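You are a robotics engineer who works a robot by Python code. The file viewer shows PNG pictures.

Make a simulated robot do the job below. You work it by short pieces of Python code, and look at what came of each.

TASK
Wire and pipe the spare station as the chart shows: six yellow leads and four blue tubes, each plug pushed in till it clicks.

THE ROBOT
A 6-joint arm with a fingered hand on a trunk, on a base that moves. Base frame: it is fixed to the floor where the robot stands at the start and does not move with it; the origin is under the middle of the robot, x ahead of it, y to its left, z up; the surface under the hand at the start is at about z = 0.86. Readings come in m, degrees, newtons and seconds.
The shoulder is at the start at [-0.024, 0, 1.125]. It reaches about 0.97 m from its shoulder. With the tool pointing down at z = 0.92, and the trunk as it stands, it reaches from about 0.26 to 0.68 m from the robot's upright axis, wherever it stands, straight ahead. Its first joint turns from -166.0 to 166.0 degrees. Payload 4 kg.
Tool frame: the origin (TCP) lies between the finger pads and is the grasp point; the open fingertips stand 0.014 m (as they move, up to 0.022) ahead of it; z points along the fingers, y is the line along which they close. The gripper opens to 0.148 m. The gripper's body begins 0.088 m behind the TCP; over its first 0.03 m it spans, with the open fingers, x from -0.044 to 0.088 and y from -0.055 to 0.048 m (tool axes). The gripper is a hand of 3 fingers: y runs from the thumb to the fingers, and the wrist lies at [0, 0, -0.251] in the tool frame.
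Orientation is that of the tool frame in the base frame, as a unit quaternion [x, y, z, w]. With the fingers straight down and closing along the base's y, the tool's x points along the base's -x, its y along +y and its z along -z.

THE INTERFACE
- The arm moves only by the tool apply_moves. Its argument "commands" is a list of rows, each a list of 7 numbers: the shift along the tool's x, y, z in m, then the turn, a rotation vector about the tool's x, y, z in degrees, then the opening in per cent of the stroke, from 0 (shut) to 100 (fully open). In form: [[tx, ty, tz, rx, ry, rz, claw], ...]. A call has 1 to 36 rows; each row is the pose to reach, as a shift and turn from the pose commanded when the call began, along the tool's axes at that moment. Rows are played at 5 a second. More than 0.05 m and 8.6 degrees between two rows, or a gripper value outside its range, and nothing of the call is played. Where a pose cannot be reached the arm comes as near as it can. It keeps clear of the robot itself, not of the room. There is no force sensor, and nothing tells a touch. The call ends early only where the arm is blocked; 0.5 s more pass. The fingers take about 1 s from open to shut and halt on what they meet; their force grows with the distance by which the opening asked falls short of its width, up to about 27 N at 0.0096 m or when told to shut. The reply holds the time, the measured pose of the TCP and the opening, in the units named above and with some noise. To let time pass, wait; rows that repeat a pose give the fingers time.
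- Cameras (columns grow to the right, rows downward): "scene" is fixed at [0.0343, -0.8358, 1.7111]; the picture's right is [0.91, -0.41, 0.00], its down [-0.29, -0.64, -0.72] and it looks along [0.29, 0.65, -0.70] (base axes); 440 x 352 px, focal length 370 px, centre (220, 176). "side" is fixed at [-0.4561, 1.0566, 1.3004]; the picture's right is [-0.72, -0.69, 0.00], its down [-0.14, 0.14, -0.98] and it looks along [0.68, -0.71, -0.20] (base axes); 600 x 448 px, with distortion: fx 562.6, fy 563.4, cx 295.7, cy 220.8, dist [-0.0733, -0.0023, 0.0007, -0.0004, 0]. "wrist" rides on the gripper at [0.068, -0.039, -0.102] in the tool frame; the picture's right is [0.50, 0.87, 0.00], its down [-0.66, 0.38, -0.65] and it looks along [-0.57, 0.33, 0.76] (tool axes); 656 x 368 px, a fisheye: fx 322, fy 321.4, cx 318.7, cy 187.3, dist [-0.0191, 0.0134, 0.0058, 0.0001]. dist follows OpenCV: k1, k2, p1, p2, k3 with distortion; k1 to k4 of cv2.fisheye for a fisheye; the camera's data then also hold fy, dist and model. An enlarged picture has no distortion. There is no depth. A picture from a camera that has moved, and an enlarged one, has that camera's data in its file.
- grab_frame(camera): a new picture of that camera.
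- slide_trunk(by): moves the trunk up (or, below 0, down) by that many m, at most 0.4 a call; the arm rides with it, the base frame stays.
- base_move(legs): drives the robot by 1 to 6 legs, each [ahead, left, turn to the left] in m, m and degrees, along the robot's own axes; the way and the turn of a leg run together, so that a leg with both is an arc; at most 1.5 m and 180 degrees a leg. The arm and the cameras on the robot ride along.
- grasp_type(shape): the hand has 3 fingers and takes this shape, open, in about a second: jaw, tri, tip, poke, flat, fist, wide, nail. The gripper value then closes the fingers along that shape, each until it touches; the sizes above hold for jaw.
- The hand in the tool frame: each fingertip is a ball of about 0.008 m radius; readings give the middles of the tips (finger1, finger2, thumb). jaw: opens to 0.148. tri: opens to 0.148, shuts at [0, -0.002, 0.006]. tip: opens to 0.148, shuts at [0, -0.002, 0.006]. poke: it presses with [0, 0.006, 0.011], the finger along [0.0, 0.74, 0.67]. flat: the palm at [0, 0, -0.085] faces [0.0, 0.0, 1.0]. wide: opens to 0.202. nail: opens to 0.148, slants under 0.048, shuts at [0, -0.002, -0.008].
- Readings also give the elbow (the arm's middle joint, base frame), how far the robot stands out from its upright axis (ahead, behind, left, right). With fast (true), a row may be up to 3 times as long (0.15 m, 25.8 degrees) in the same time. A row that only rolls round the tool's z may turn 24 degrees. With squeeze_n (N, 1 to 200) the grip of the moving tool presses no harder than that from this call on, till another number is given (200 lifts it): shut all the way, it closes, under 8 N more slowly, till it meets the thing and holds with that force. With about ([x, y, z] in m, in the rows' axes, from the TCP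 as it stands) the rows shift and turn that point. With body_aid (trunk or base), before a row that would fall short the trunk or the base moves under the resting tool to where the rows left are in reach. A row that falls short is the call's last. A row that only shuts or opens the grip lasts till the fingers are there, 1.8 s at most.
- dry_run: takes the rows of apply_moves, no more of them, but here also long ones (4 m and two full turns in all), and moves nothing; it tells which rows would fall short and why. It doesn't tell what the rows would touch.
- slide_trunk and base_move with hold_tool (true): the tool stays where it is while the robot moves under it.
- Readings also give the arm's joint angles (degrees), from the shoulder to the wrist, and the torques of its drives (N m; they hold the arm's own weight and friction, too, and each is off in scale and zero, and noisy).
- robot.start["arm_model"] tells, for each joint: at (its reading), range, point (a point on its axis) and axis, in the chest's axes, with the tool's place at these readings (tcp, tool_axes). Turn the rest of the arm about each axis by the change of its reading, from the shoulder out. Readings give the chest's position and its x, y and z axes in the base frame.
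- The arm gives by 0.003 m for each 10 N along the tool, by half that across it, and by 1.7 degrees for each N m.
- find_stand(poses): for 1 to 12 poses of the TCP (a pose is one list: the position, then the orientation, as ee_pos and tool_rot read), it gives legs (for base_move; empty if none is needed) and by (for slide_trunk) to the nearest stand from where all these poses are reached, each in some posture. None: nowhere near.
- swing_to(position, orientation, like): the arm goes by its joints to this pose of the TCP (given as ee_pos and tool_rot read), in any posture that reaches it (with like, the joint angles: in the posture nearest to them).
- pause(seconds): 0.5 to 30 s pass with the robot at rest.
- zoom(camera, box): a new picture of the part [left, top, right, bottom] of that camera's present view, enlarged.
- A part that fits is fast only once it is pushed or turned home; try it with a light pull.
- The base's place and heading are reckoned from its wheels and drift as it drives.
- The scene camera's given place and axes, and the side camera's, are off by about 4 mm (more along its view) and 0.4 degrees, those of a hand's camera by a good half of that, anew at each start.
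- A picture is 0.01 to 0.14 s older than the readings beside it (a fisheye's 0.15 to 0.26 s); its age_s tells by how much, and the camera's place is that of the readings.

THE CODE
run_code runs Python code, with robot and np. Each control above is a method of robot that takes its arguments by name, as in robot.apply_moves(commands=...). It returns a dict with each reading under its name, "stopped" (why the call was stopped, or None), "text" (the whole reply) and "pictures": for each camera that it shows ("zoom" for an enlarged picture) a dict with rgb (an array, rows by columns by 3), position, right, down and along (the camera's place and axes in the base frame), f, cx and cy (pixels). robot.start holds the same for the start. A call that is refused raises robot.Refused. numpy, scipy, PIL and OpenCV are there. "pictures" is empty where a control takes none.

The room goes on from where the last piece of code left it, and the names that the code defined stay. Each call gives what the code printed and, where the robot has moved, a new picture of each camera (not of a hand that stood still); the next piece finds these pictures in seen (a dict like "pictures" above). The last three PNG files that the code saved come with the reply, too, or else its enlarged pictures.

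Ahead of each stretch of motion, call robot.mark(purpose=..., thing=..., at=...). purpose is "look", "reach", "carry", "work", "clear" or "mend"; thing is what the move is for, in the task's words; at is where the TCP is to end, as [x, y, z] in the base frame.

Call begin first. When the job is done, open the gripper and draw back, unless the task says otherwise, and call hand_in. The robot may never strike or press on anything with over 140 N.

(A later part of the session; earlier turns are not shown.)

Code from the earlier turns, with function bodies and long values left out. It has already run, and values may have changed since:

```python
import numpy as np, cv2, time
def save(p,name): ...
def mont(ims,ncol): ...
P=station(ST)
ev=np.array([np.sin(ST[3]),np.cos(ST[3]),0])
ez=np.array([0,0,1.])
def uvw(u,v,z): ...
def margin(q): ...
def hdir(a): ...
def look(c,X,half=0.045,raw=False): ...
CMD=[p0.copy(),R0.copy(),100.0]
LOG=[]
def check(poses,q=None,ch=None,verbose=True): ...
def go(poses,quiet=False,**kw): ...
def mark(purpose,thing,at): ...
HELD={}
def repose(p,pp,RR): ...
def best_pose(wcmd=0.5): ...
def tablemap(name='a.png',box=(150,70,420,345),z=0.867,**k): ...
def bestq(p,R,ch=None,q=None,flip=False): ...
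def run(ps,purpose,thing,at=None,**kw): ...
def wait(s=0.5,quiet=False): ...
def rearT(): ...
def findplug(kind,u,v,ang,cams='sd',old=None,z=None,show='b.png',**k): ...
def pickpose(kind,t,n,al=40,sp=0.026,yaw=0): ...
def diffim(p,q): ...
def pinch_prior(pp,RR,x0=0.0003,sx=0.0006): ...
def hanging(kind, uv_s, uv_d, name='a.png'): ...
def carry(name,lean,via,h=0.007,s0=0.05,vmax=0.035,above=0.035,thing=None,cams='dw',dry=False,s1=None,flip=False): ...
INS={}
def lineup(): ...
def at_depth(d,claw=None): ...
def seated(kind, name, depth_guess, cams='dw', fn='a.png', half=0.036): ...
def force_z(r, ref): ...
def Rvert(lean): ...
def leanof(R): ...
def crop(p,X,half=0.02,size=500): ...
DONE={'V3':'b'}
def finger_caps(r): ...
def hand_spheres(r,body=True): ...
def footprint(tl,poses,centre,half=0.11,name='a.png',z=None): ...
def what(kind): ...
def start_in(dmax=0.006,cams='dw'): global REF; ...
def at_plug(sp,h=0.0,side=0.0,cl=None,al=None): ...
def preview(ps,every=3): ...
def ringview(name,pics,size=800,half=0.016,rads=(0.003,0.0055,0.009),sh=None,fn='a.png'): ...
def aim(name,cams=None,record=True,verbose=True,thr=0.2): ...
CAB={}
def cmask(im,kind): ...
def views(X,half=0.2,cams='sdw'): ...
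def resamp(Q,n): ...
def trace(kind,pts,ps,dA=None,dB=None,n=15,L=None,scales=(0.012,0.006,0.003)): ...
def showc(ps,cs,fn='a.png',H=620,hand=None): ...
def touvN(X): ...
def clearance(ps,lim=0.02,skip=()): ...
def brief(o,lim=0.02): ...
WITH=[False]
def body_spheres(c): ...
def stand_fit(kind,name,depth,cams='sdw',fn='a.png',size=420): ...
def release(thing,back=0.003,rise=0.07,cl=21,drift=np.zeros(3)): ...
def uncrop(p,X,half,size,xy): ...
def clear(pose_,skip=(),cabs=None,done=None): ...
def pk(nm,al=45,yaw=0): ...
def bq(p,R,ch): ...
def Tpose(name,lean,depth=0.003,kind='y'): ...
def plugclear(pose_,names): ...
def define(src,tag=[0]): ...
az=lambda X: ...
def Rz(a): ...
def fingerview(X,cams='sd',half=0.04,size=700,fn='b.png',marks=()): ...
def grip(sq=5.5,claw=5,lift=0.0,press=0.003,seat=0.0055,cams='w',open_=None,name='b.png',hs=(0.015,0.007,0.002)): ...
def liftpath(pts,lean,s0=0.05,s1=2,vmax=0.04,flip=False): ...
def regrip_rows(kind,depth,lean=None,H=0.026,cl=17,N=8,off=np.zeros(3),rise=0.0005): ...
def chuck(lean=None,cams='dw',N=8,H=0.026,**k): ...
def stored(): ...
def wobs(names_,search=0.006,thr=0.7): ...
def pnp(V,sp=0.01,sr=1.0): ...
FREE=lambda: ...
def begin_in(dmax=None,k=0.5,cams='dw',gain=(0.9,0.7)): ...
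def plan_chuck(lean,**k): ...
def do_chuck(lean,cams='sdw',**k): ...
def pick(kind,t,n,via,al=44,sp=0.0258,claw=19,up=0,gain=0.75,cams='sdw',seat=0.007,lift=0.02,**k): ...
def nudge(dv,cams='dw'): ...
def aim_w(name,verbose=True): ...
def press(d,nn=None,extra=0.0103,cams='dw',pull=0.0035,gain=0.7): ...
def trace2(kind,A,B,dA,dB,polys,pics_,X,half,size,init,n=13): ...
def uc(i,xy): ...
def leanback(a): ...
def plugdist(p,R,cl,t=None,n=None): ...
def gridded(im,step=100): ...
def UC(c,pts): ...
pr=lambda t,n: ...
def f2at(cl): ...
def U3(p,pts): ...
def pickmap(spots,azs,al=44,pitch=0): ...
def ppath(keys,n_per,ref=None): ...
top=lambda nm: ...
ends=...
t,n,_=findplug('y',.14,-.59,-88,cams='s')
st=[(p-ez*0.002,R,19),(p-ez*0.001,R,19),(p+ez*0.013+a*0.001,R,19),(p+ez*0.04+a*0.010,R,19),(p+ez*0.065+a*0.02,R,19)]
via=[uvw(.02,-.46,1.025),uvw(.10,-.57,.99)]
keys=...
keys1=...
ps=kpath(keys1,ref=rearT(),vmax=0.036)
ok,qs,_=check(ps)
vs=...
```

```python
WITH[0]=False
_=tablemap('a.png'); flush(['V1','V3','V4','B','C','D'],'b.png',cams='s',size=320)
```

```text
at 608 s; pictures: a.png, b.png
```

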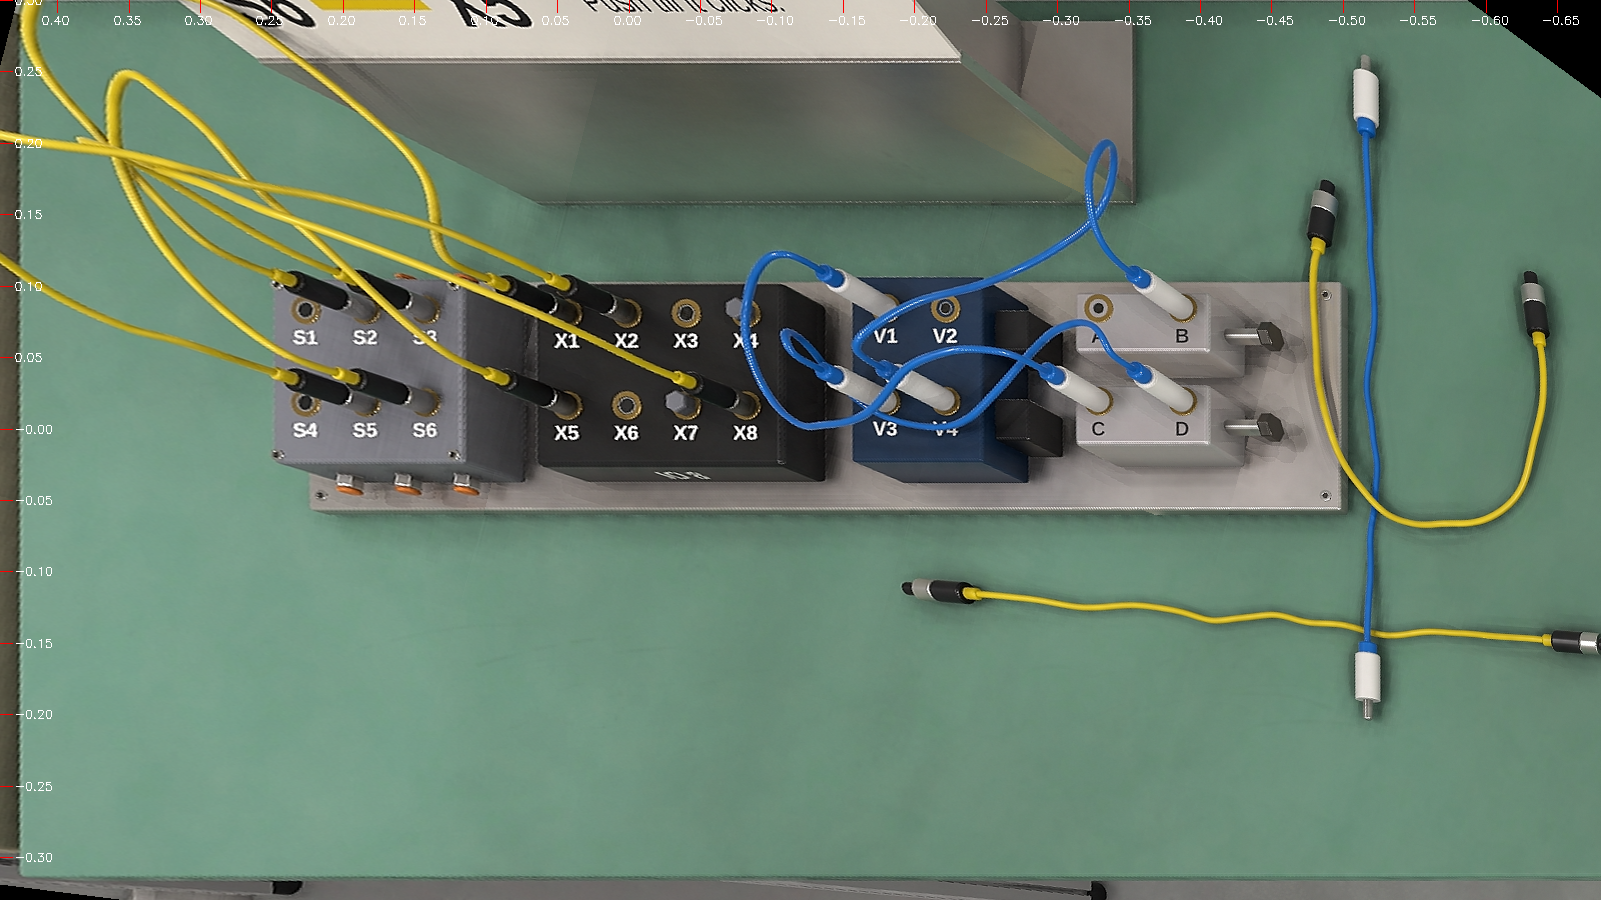

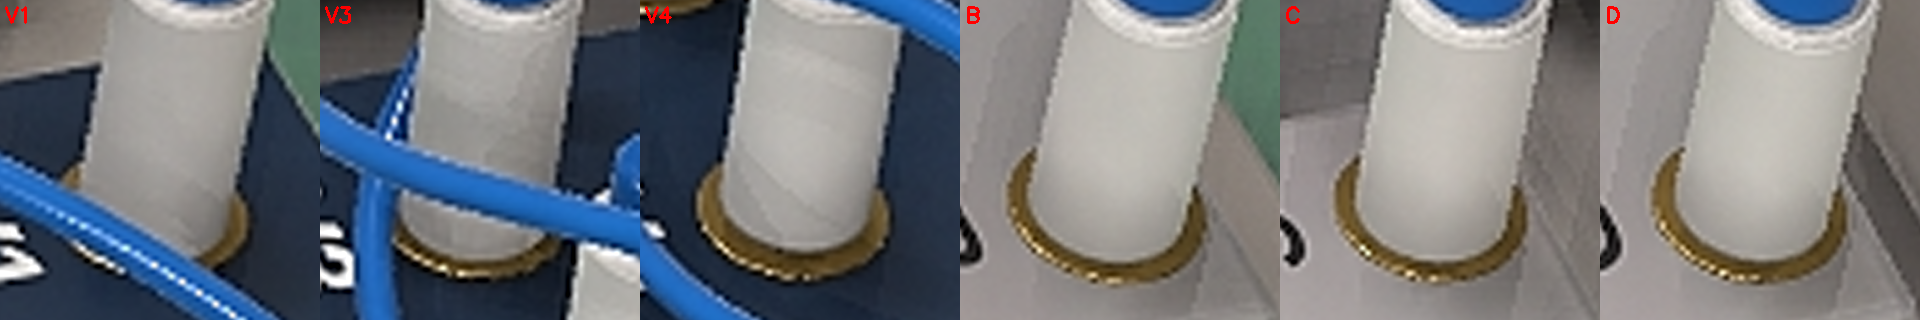

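```python
define('''
def depth_of(name,cams='sd'):
    kind=DONE[name]; tip=P[name]-ez*NOSE[kind]; n=-ez; ps=[look(c,P[name]+ez*0.015,0.03) for c in cams]; occ=[(P[name]-ez*0.0052,P[name]-ez*0.03,0.0052)]
    def pr(t2,n2):
        X=t2+n2*(P[name][2]-0.002-t2[2])/n2[2]; return np.r_[(X-P[name])[:2]/0.0003,(t2[2]-tip[2])/0.01,n2[:2]/0.02]
    out=[]; ims=[]
    for p in ps:
        t2,n2,sh,q=fitplug2(kind,tip,n,[p],[0.0001],occ=occ,rngs=(0.002,0.0015,0.001,0.0006,0.0004),prior=pr); out.append(round((P[name][2]-t2[2]-NOSE[kind])*1000,2)); ims.append(overlay(p,kind,t2,n2,occ,size=300,half=0.032))
    return out,ims
''')
A_=[]
for nm in DONE:
    o,ims=depth_of(nm); print(nm,o)
    if nm in ('V1','V3','V4','B','C','D'): A_+=ims
save(mont(A_,6),'a.png'); flush(['V1','V3','V4','B','C','D'],'b.png',cams='d',size=320)
```

```text
V3 [np.float64(-0.3), np.float64(-0.34)]
D [np.float64(-0.76), np.float64(-0.93)]
V4 [np.float64(-1.78), np.float64(-0.8)]
B [np.float64(-0.53), np.float64(-0.41)]
X1 [np.float64(-0.29), np.float64(-0.33)]
S2 [np.float64(-0.72), np.float64(-0.06)]
X5 [np.float64(-0.68), np.float64(-0.7)]
S6 [np.float64(-0.53), np.float64(0.13)]
X2 [np.float64(-0.64), np.float64(-0.22)]
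S3 [np.float64(-0.31), np.float64(0.06)]
X8 [np.float64(-0.02), np.float64(-0.15)]
S5 [np.float64(-0.03), np.float64(0.21)]
V1 [np.float64(-0.01), np.float64(-0.31)]
C [np.float64(-0.36), np.float64(-0.4)]
at 608 s; pictures: a.png, b.png
```

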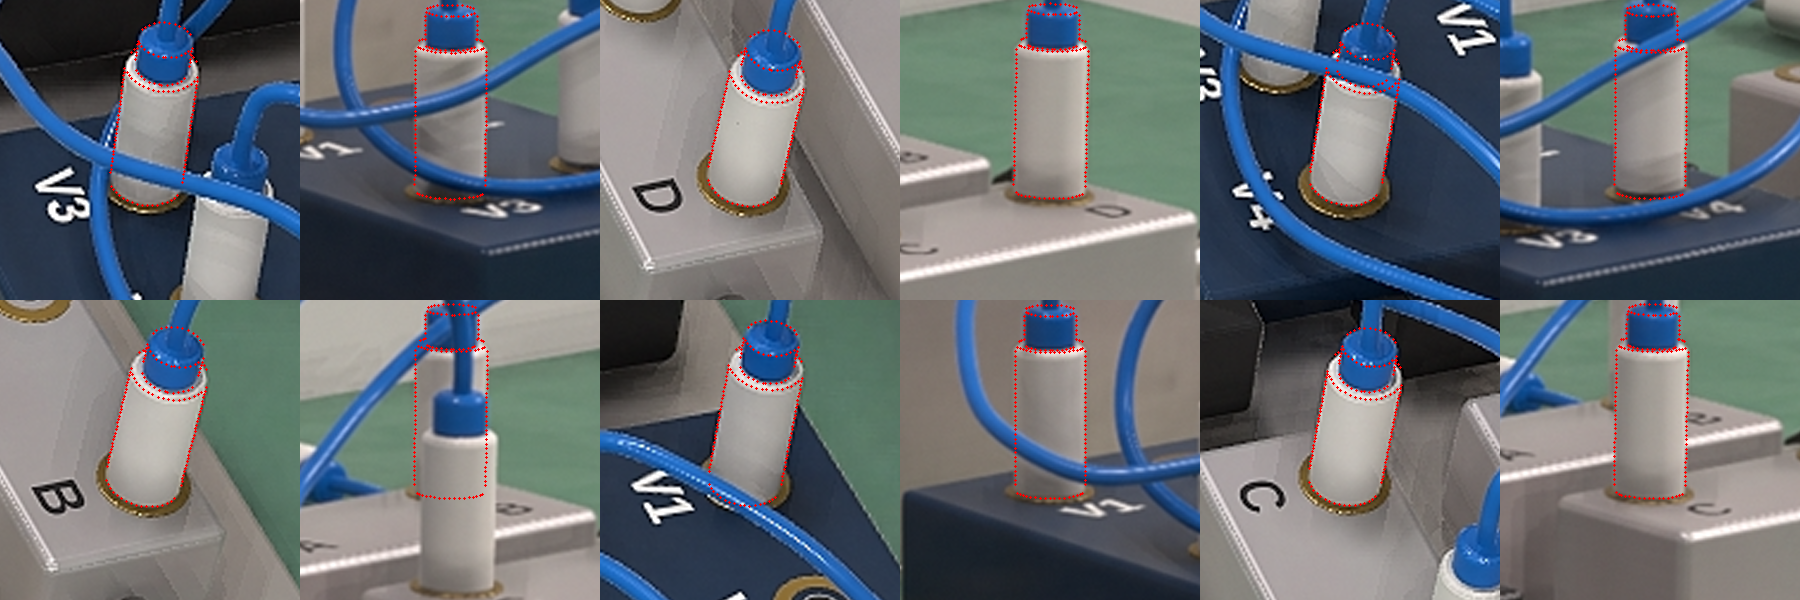

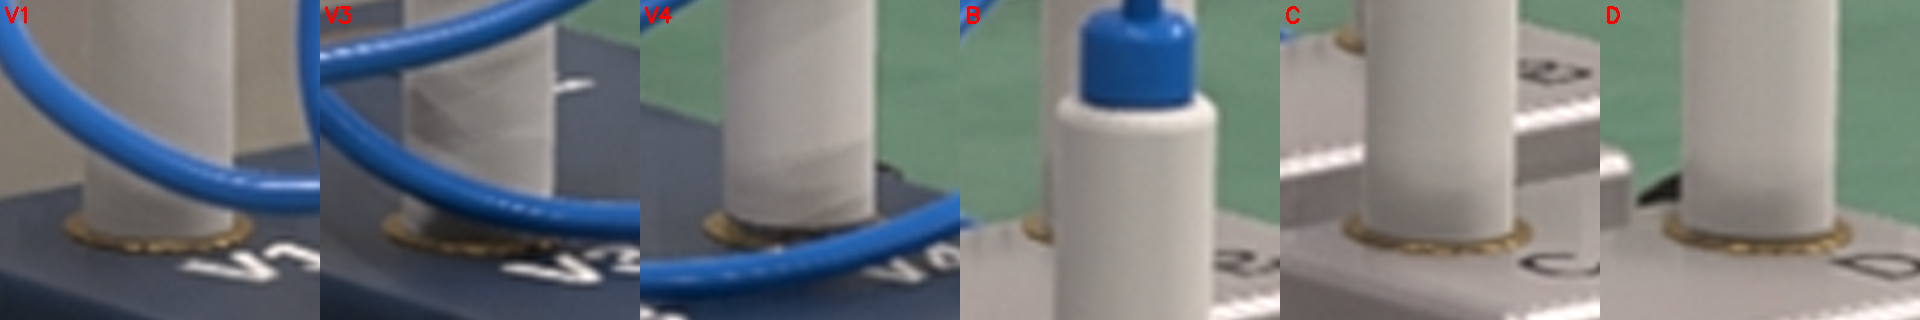

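```python
define('''
def feet(names,cam='d',fn='a.png',half=0.0125,size=380,ncol=5):
    ims=[]
    for nm in names:
        X=P[nm]+ez*0.002; ps=[look(cam,X,0.02) for _ in range(1)]; im=crop(ps[0],X,half,size).astype(float); lo,hi=np.percentile(im,[1,99]); im=(np.clip((im-lo)/(hi-lo),0,1)**0.8*255).astype(np.uint8).copy()
        cv2.putText(im,nm,(5,22),0,0.7,(255,0,0),2); ims.append(im)
    save(mont(ims,ncol),fn)
''')
feet(list(DONE),'d','a.png'); feet(list(DONE),'s','b.png',half=0.014)
```

```text
at 608 s; pictures: a.png, b.png
```

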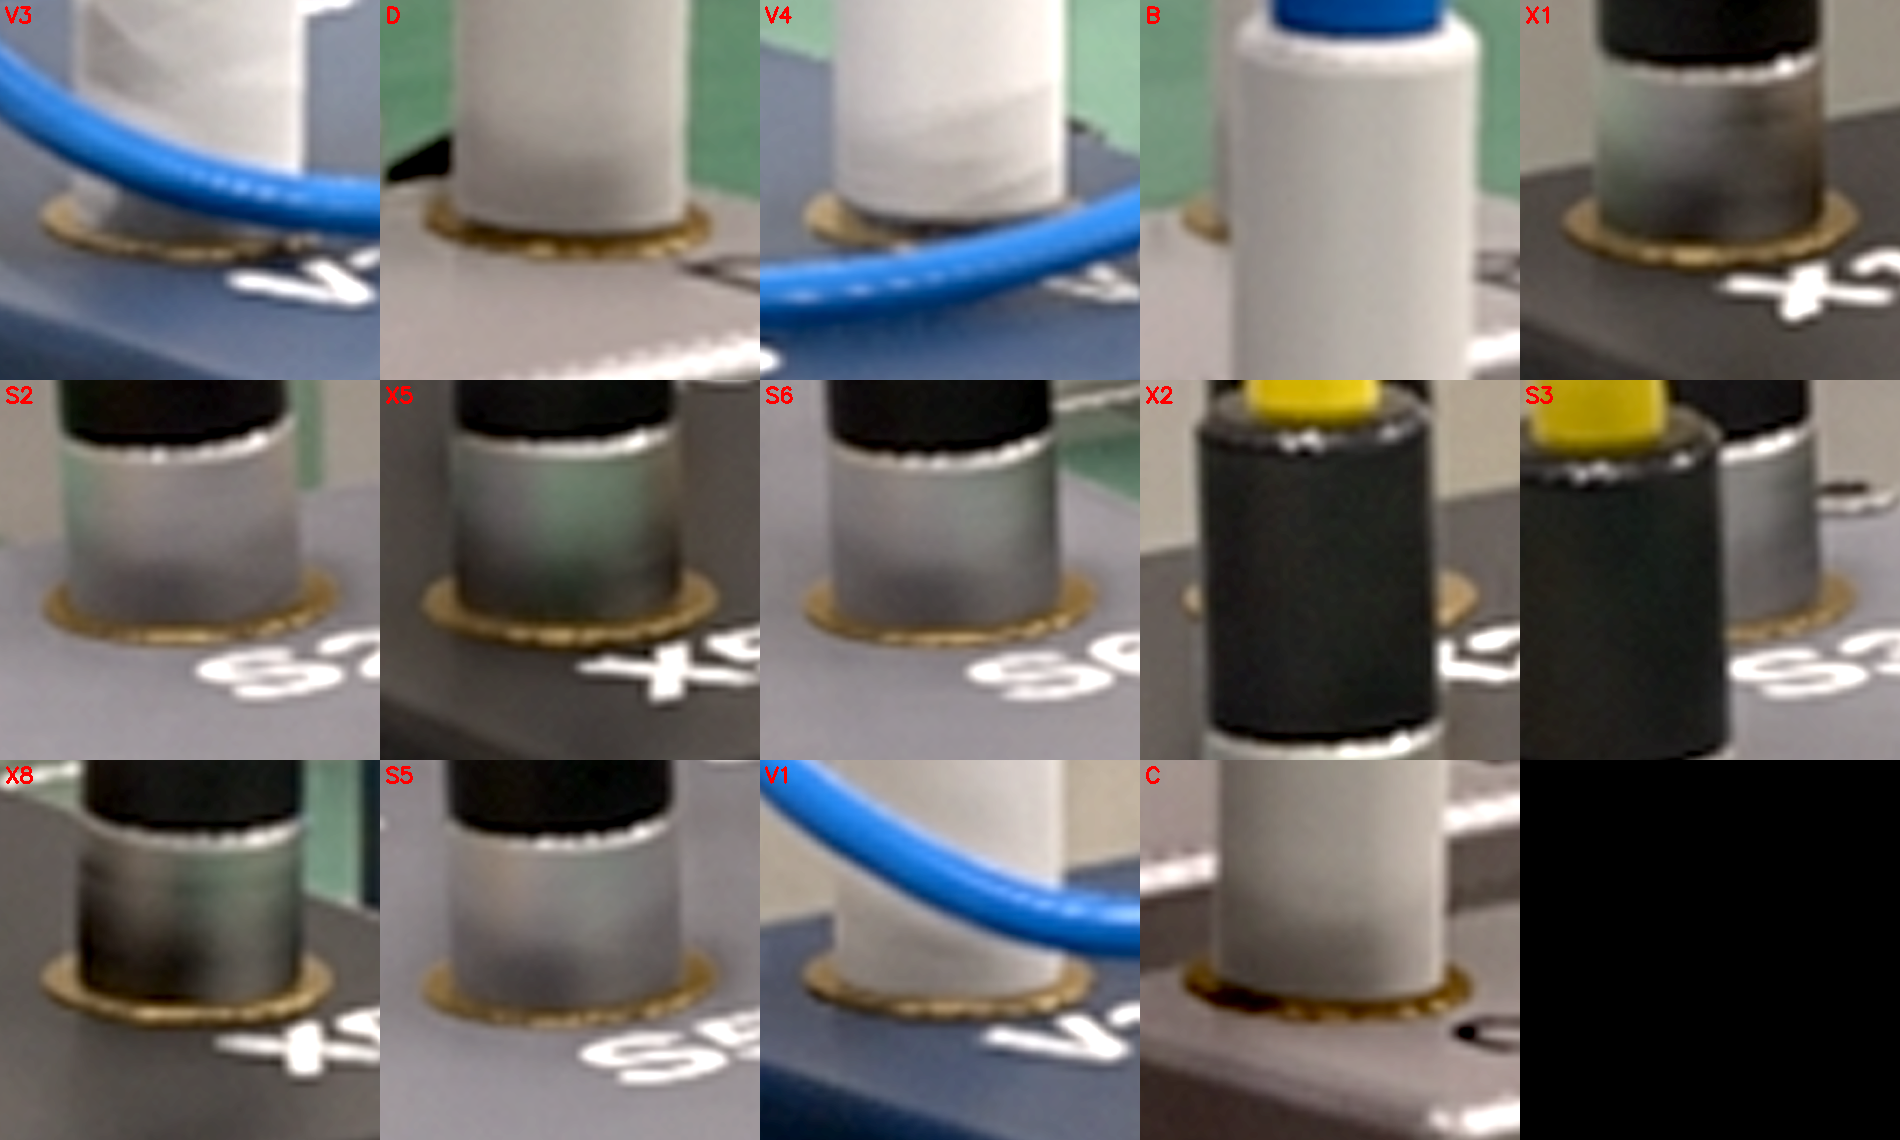

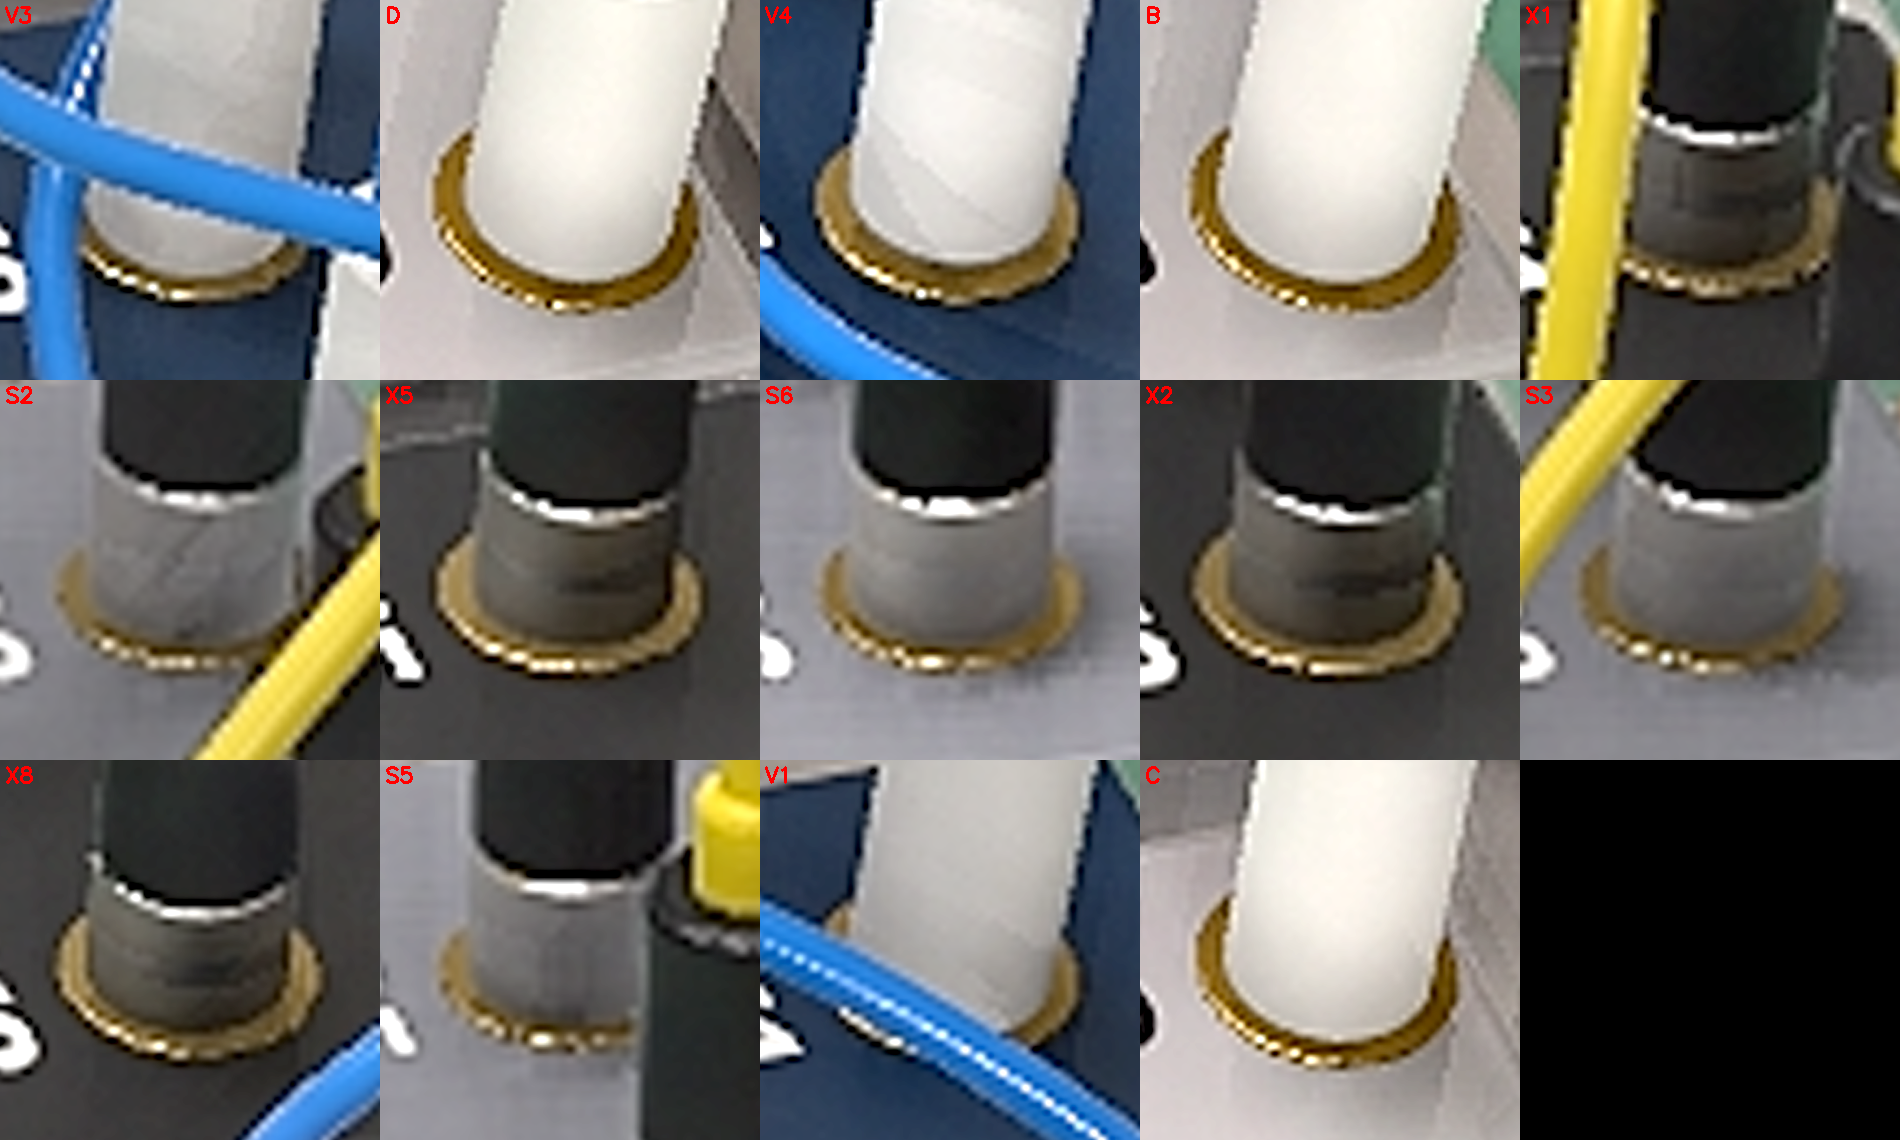

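```python
Xv=uvw(.03,-.305,.94); TP={c:look(c,Xv,0.15) for c in 'sd'}
save(mont([gridded(crop(TP[c],Xv,0.15,950)) for c in 'sd'],2),'a.png')
```

```text
at 608 s; pictures: a.png
```

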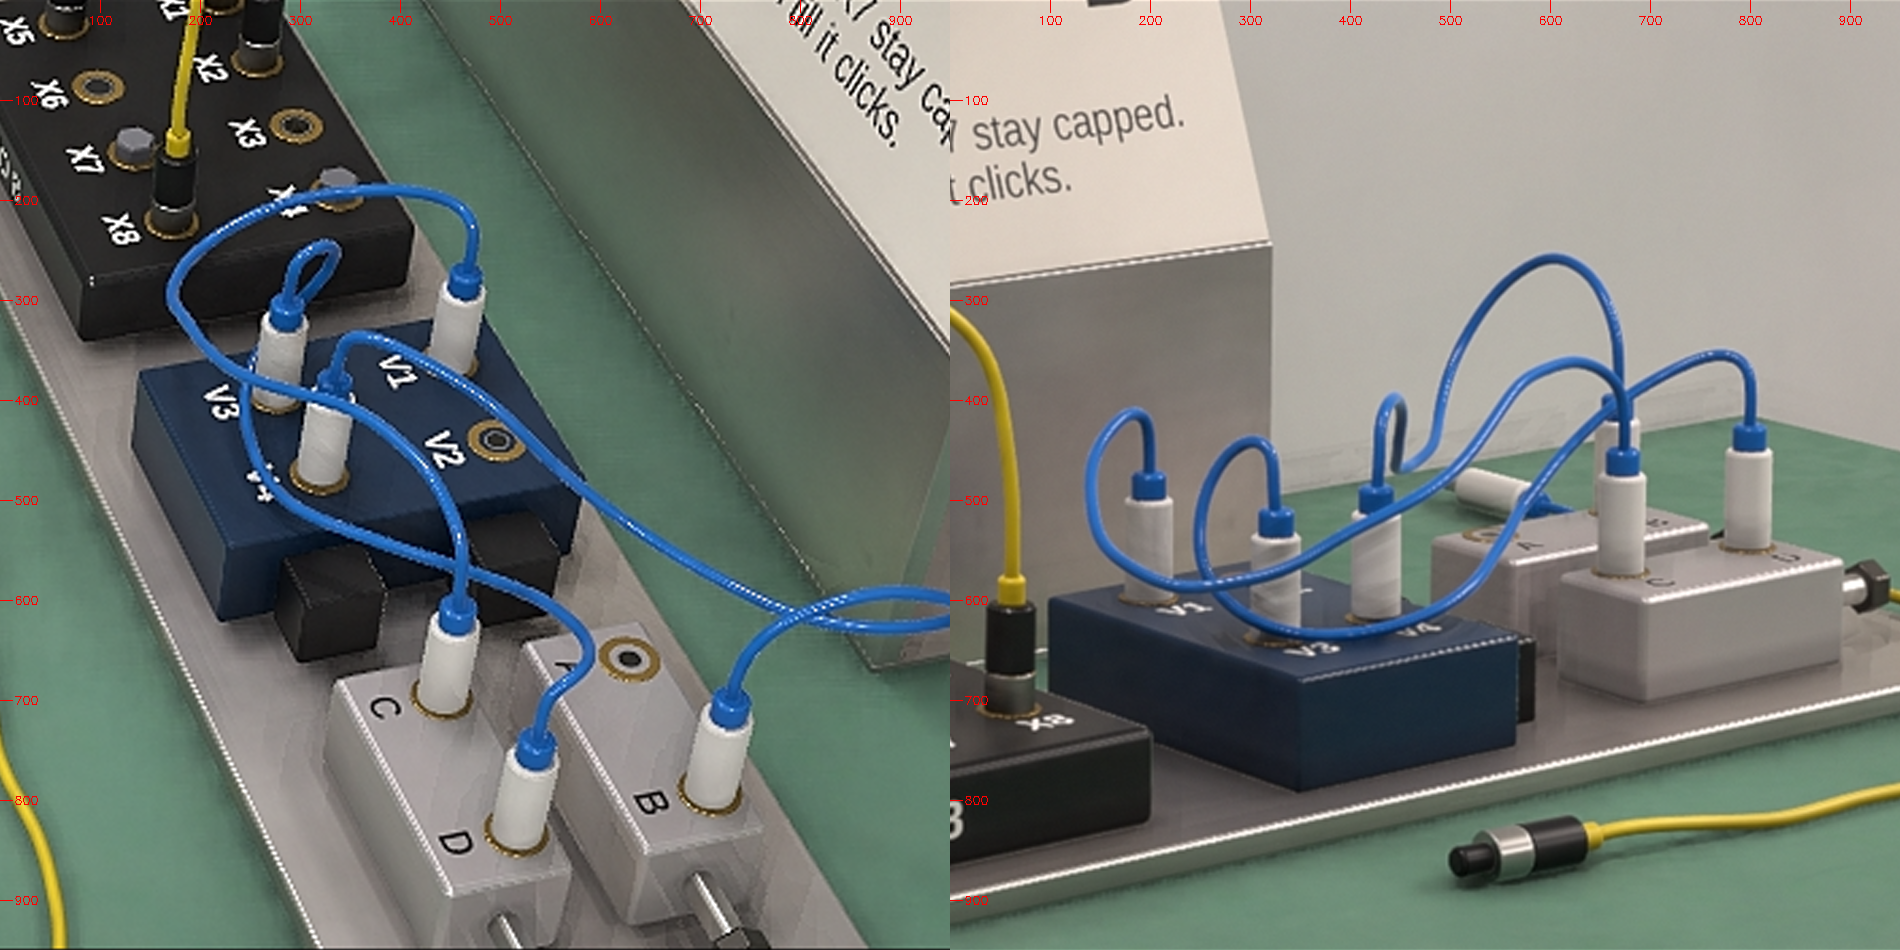

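```python
ends.update(V1=('V1','C',[uvw(.05,-.19,.96),uvw(-.01,-.19,.94),uvw(-.03,-.26,.95),uvw(-.01,-.34,.98)]),V3=('V3','D',[CAB['V3'][i] for i in range(10,85,10)]),V4=('V4','B',[CAB['V4'][i] for i in range(10,85,10)]))
pl={'V1':dict(s=[[(473,240),(460,205),(420,192),(360,190),(290,200),(220,232),(180,270),(175,305),(205,350),(250,380),(320,397),(385,425),(430,470),(455,520),(462,570)]],
              d=[[(198,440),(185,413),(158,430),(141,480),(148,535),(185,572),(250,586),(320,572),(400,535),(470,495),(525,450),(570,390),(615,362),(660,378),(673,420)]]),
    'V3':dict(s=[[(295,265),(325,244),(336,258),(315,285),(255,345),(245,400),(255,460),(290,505),(350,535),(420,557),(500,583),(565,618),(589,650),(570,682),(545,705)]],
              d=[[(323,470),(303,440),(270,462),(251,510),(255,570),(290,615),(360,634),(440,628),(510,600),(555,545),(600,470),(650,420),(720,372),(770,354),(798,380)]]),
    'V4':dict(s=[[(342,345),(365,336),(410,350),(470,390),(540,455),(600,505),(680,555),(760,595),(830,622),(890,630),(945,620)],[(945,597),(890,593),(830,603),(780,625),(745,660)]],
              d=[[(428,440),(440,397),(450,420),(447,455),(455,468),(480,450),(492,400),(515,335),(555,282),(605,258),(645,285),(666,340)]])}
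retrace(pl,0.15,'b')
for nm in ('V4','D'):
    for cl in range(0,120,10):
        th=cl+240 if cl<60 else cl+120; R_=Rvert(th); p_=P[nm]+ez*0.0305; o=[clear((p_+ez*h,R_,16)) for h in (0,0.01,0.02,0.03,0.045,0.06)]
        print(nm,th,brief({k:min(x[k] for x in o) for k in o[0] if k!='p'+nm},0.012),'| at grip',brief({k:v for k,v in o[0].items() if k!='p'+nm},0.008))
```

```text
V1 len 0.361 [[0.062, -0.22, 0.947], [0.055, -0.198, 0.963], [0.024, -0.169, 0.945], [-0.015, -0.175, 0.932], [-0.034, -0.214, 0.943], [-0.036, -0.257, 0.958], [-0.013, -0.294, 0.969], [-0.003, -0.335, 0.978], [-0.0, -0.362, 0.951]]
V3 len 0.358 [[-0.0, -0.22, 0.947], [0.018, -0.212, 0.958], [0.003, -0.202, 0.921], [-0.016, -0.237, 0.909], [-0.015, -0.282, 0.913], [0.004, -0.321, 0.928], [0.021, -0.36, 0.945], [0.021, -0.402, 0.963], [0.0, -0.418, 0.951]]
V4 len 0.368 [[-0.0, -0.26, 0.947], [0.018, -0.279, 0.97], [0.049, -0.311, 0.947], [0.082, -0.342, 0.928], [0.109, -0.38, 0.938], [0.131, -0.412, 0.958], [0.099, -0.424, 0.987], [0.08, -0.422, 0.979], [0.062, -0.418, 0.951]]
V4 240 cV1 -9 pV3 3 cV4 6 cV3 7 | at grip cV1 -3 pV3 3 cV3 7
V4 250 cV1 -10 cV3 8 cV4 8 pV3 9 | at grip cV1 -6 cV3 8
V4 260 cV1 -10 cV4 8 cV3 8 | at grip cV1 -10
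V4 270 cV1 -8 cV4 5 cV3 10 | at grip cV1 -8
V4 280 cV1 -10 cV4 2 cV3 11 | at grip cV1 -10
V4 290 cV1 -9 cV4 -1 cV3 7 pV3 9 | at grip cV1 -8 cV4 4 cV3 7
V4 180 cV1 -10 cV4 -5 cV3 -0 pV3 3 | at grip cV1 -10 cV4 -2 cV3 -0 pV3 3
V4 190 cV4 -9 cV1 -8 cV3 -6 pV3 -2 | at grip cV4 -9 cV1 -8 cV3 -6 pV3 -2
V4 200 cV1 -10 cV3 -10 pV3 -7 cV4 -7 | at grip cV3 -10 pV3 -7 cV4 -5 cV1 -5
V4 210 cV3 -11 pV3 -10 cV1 -9 cV4 -3 | at grip cV3 -11 pV3 -10 cV1 -4 cV4 2
V4 220 cV1 -9 pV3 -7 cV3 -4 cV4 0 | at grip pV3 -7 cV3 -4 cV1 -3
V4 230 cV1 -9 pV3 -2 cV3 2 cV4 3 | at grip cV1 -2 pV3 -2 cV3 2
D 240 cV3 1 cV4 4 pB 9 | at grip cV4 4
D 250 cV3 -2 cV4 6 pB 10 | at grip cV4 6
D 260 cV3 -5 cV4 12 | at grip cV3 7
D 270 cV3 -7 | at grip cV3 2
D 280 cV3 -9 | at grip cV3 -3
D 290 cV3 -8 | at grip cV3 -8
D 180 cV3 -8 | at grip cV3 -8
D 190 cV3 -2 pC 9 cV1 11 | at grip cV3 -2
D 200 cV3 5 pC 5 cV1 5 | at grip cV3 5 pC 5 cV1 5
D 210 cV1 2 pC 3 cV3 8 | at grip cV1 2 pC 3
D 220 cV1 5 pC 5 cV3 6 | at grip cV1 5 pC 5
D 230 cV3 4 cV4 7 pC 9 pB 10 cV1 11 | at grip cV4 7
at 608 s; pictures: a.png
```

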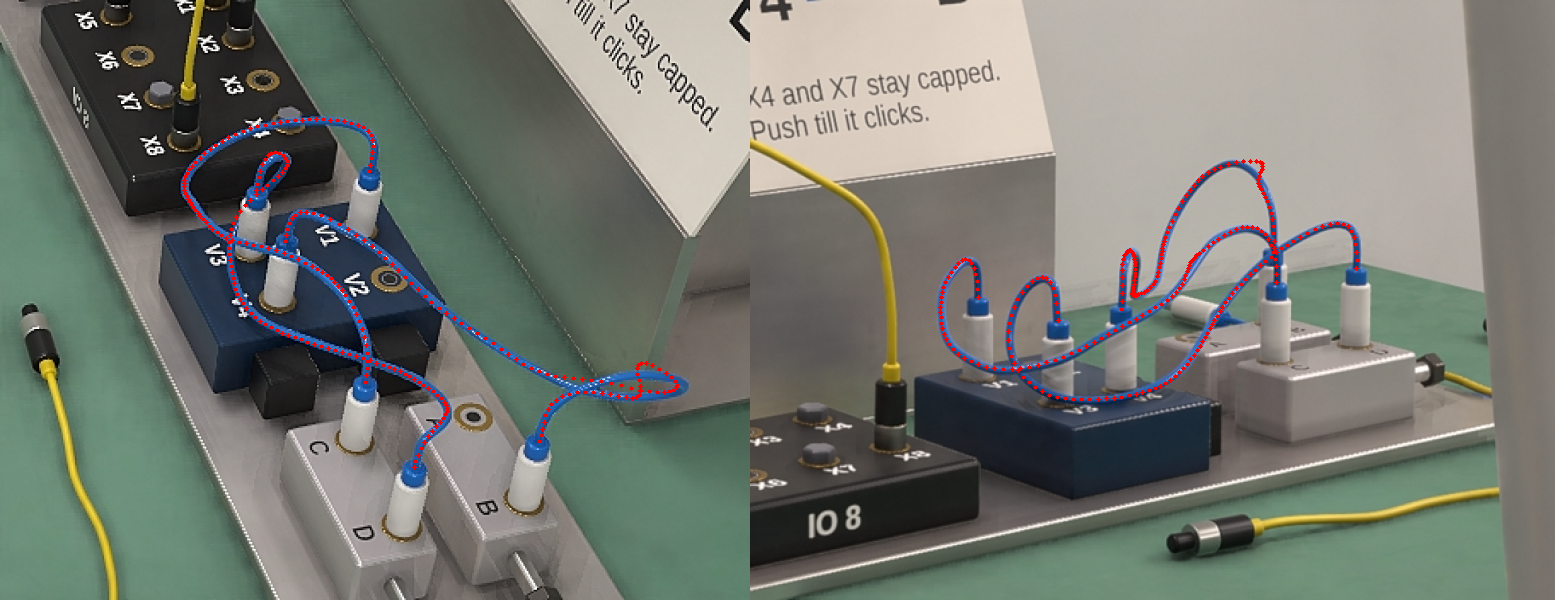

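```python
RV=Rvert(251); pV=P['V4']+ez*0.0315
keys=[(uvw(.02,-.40,1.16),Rhand(250,18,150)),(pV+ez*0.10+hdir(75)*0.003,RV),(pV+ez*0.05+hdir(75)*0.003,RV)]
ps=kpath(keys,claw=16); ps+= [(pV+ez*h+hdir(75)*o_,RV,16) for h,o_ in ((0.036,0.003),(0.022,0.002),(0.01,0.001),(0.003,0),(0,0))]
ps=kpath(keys+[(pV+ez*0.02+hdir(75)*0.001,RV),(pV,RV)],claw=16)[:-4]
last=ps[-1][0]; hl=last[2]-pV[2]; print(hl)
ps+=[(pV+ez*h+hdir(75)*min(0.003,h*0.08),RV,16) for h in hl*np.array([0.72,0.48,0.28,0.13,0.04,0])]
clearance(ps,skip=('pV4',)); print([round(x[0][2],3) for x in ps])
r=run(ps,'mend','blue tube plug in V4'); wait(0.5,True)
HELD.update(kind='b',name='V4'); INS['ref']=LOG[-1]; d,nn=standing('sdw',d0=0.012)
```

```text
0.11951191841373232
clear mm(row): cV1 -10(15) cV4 7(13) cV3 9(16) pV3 9(15) V 17(16)
[np.float64(1.32), np.float64(1.29), np.float64(1.261), np.float64(1.232), np.float64(1.204), np.float64(1.176), np.float64(1.149), np.float64(1.128), np.float64(1.108), np.float64(1.086), np.float64(1.058), np.float64(1.024), np.float64(0.995), np.float64(0.971), np.float64(0.954), np.float64(0.943), np.float64(0.938)]
rows 17 margin 48 maxstep 6 err 0.0000 q end [ 25.  29.  99.   5.  45. -90.] min|q6| 45
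t 611.7 stop None uvz [-7.000e-04 -2.597e-01  9.383e-01] err(world mm) [-0.6  0.4  0.3] rot [-0.08  0.14 -0.04] gap 0.0246
  tips [[16.6, 11.1, 6.1], [-17.7, 9.7, 6.4], [0.1, -20.0, 5.8]] q [25.4, 29.1, 0.0, 99.0, 4.4, 45.1, -90.1] tq [0.43, -18.53, 0.01, -5.49, -0.08, 0.08, 0.07]
depth 12.14 top leans (u,v deg) [1.  0.1] [(35, 35, 0.0), (58, 60, 0.11), (134, 148, 0.03)] [[-0.0, -0.0, -0.0], [0.0, 0.0, 0.0], [0.8, -0.0, 0.2]]
axis in hand [-0.7  0.3]
at 612 s; pictures: scene, wrist, side, a.png
```

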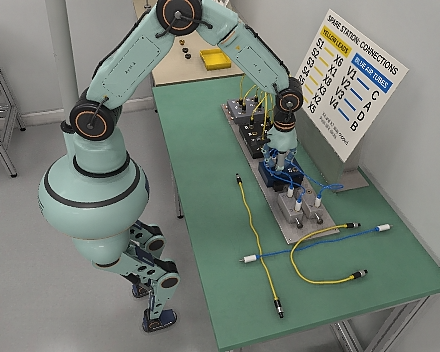

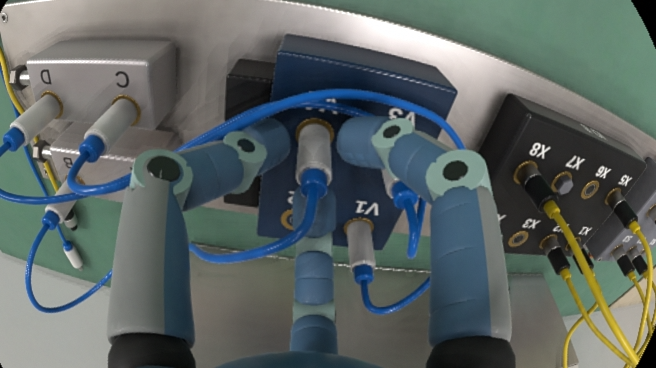

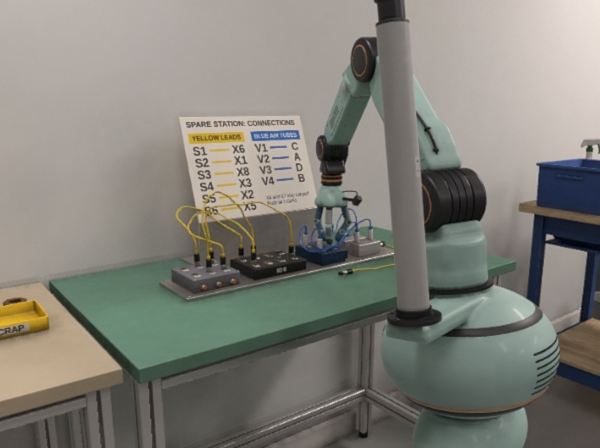

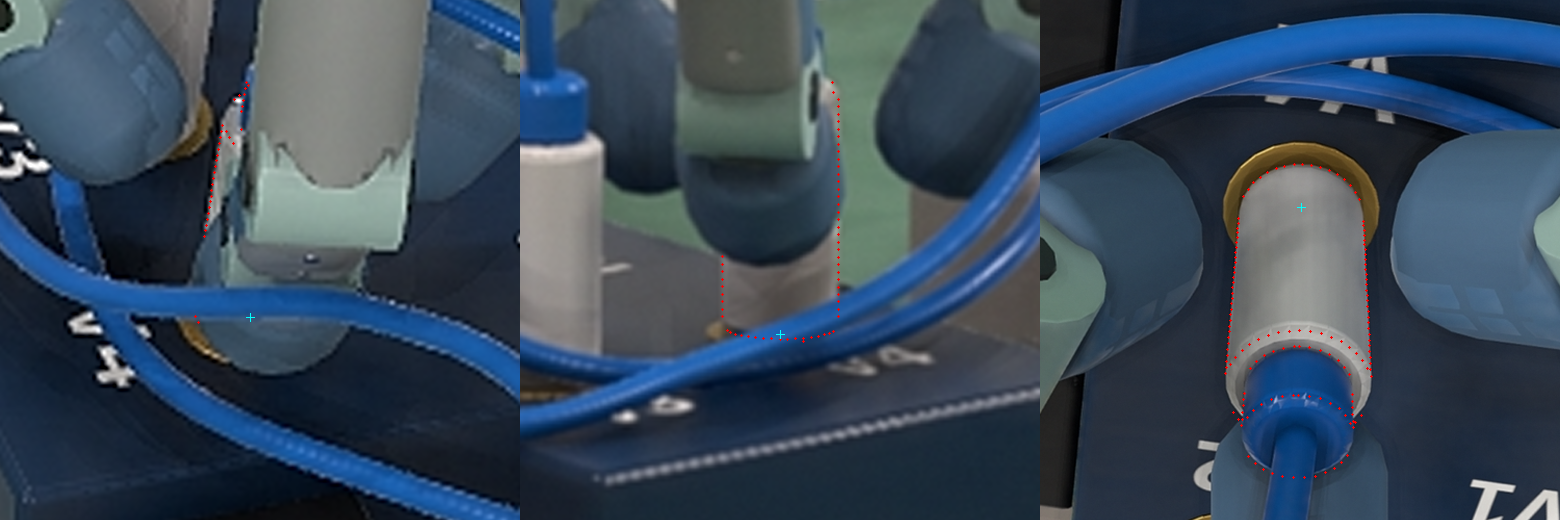

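```python
mark('mend','blue tube plug in V4',CMD[0]); go([(CMD[0],CMD[1],2)],squeeze_n=20)
X=P['V4']+ez*0.005; w0=repose(look('w',X,0.016),*best_pose(0.6))
print(press(0.012,None,cams='sdw'))
```

```text
t 613.8 stop None uvz [-3.000e-04 -2.596e-01  9.381e-01] err(world mm) [-0.2  0.4  0.1] rot [-0.22  0.06 -0.04] gap 0.0108
  tips [[9.9, 6.1, 4.6], [-12.3, 6.1, 6.7], [0.2, -11.8, 5.2]] q [25.4, 29.1, 0.0, 99.0, 4.5, 45.1, -90.1] tq [0.4, -20.55, 0.07, -7.05, -0.14, 0.22, 0.07]
t 615.3 stop None uvz [-0.0011 -0.2602  0.9335] err(world mm) [-1.1  0.   7.1] rot [-0.31 -0.28 -0.04] gap 0.012
  tips [[10.3, 5.2, 5.5], [-10.1, 7.6, 5.5], [0.2, -11.8, 5.2]] q [25.3, 29.5, 0.0, 99.0, 4.5, 44.4, -90.1] tq [0.27, -11.66, 0.29, -2.57, -0.03, -0.11, 0.05]
push force [-1.1  0.4 15. ] hand moved 4.6
depth 12.87 top leans (u,v deg) [ 0.7 -1.3] [(11, 11, 0.03), (30, 32, 0.09), (87, 97, 0.13)] [[0.0, -0.0, 0.0], [0.0, -0.0, 0.0], [-2.0, 0.3, -3.2]]
t 616.6 stop None uvz [ 0.     -0.2603  0.9364] err(world mm) [-0.  -0.3  0. ] rot [ 0.    0.   -0.04] gap 0.0112
  tips [[11.6, 4.4, 5.2], [-10.8, 6.6, 6.5], [0.2, -11.8, 5.2]] q [25.4, 29.4, 0.0, 98.8, 4.4, 45.0, -90.1] tq [1.21, -19.63, 0.19, -7.36, -0.09, -0.6, 0.07]
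pull force [-2.4  1.8  0.4]
depth 13.25 top leans (u,v deg) [3.3 1. ] [(23, 23, 0.01), (42, 45, 0.06), (87, 91, 0.1)] [[-0.0, 0.0, 0.0], [-0.0, -0.0, -0.0], [-1.8, -1.0, -0.6]]
(np.float64(0.012868119707353798), np.float64(0.01325129575927153))
at 617 s; pictures: scene, wrist, side, a.png
```

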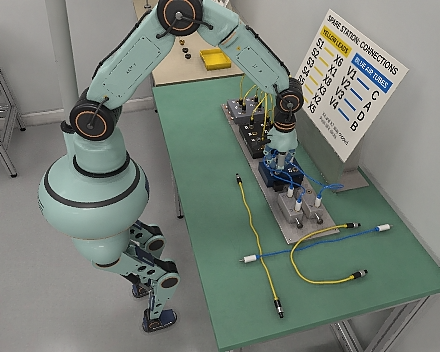

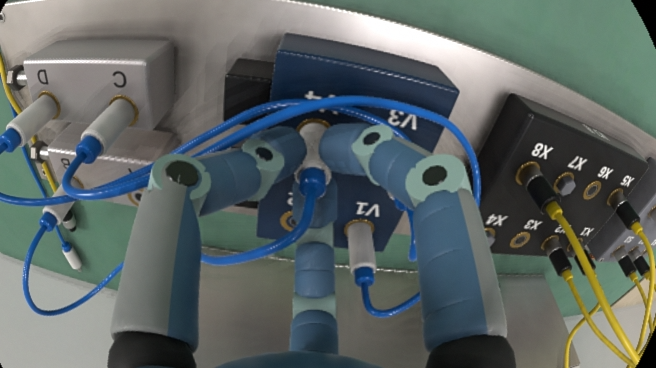

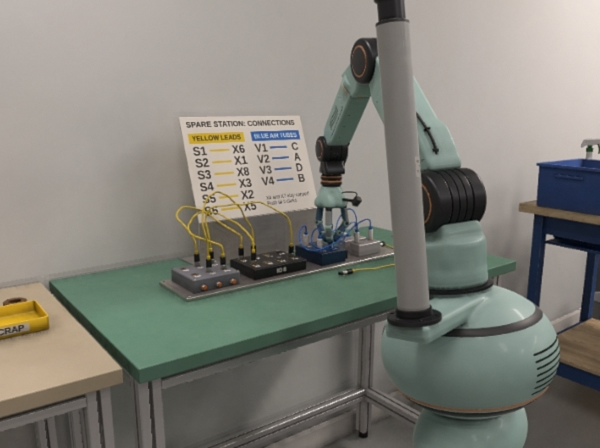

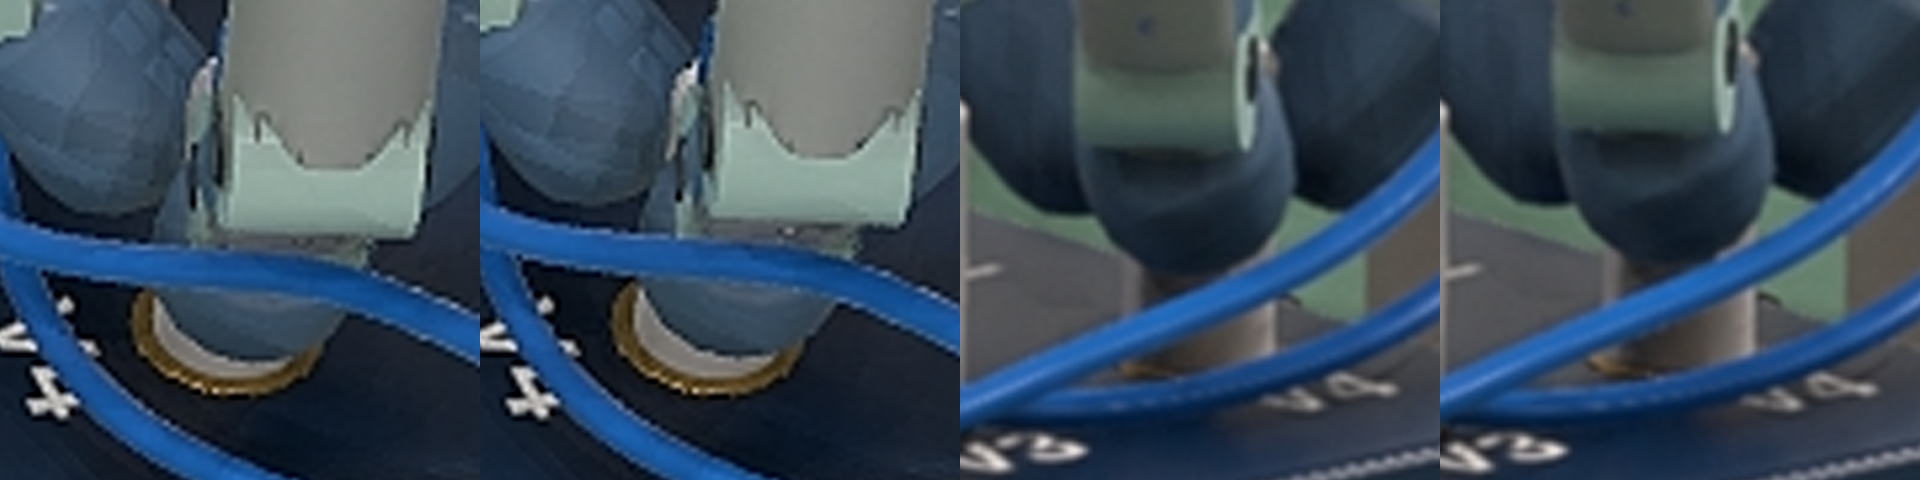

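```python
X=P['V4']+ez*0.005; w1=repose(look('w',X,0.016),*best_pose(0.6)); ims=[crop(w0,X,0.012,480),crop(w1,X,0.012,480)]
for nm in ('V4','C'): ims.append(crop(look('s',P[nm]+ez*0.002,0.02),P[nm]+ez*0.002,0.014,480))
save(mont(ims,4),'a.png')
t1,n1,i1=findplug('y',.172,-.489,-8,cams='s'); t2_,n2_,i2=findplug('y',.108,-.631,8,cams='s'); save(mont(i1+i2,2),'b.png')
for t_,n_ in ((t1,n1),(t2_,n2_)):
    for yw in (-10,0,10):
        pg,R,pin,nh=pickpose('y',t_,n_,44,0.0262,yw); q=bestq(pg,R); print(yw,None if q is None else (q.round(0).tolist(),round(margin(q))),brief(clear((pg-ez*0.003,R,19)),0.025))
```

```text
tip uv [ 0.173  -0.488   0.8654] ang -6.9 pitch -2.1 [(191, 194, 0.11)] score 5.0
tip uv [ 0.1077 -0.6311  0.8671] ang 7.5 pitch 0.3 [(189, 192, 0.11)] score 5.0
-10 ([42.0, 49.0, 88.0, 120.0, 18.0, 51.0], 44) pB -10 table -5 cV4 -1 cyl 1 plate 2 cV3 10 pD 23
0 ([45.0, 51.0, 85.0, 101.0, 25.0, 61.0], 62) table -5 cyl -4 pB 2 plate 3 cV4 6 cV3 25
10 ([48.0, 53.0, 80.0, 88.0, 33.0, 65.0], 65) table -5 plate -0 cyl 2 pB 13 cV4 18
-10 ([61.0, 62.0, 64.0, 74.0, 40.0, 77.0], 56) table -5
0 ([62.0, 67.0, 54.0, 66.0, 50.0, 78.0], 51) table -5
10 ([63.0, 74.0, 39.0, 59.0, 62.0, 80.0], 37) table -5
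at 617 s; pictures: a.png, b.png
```

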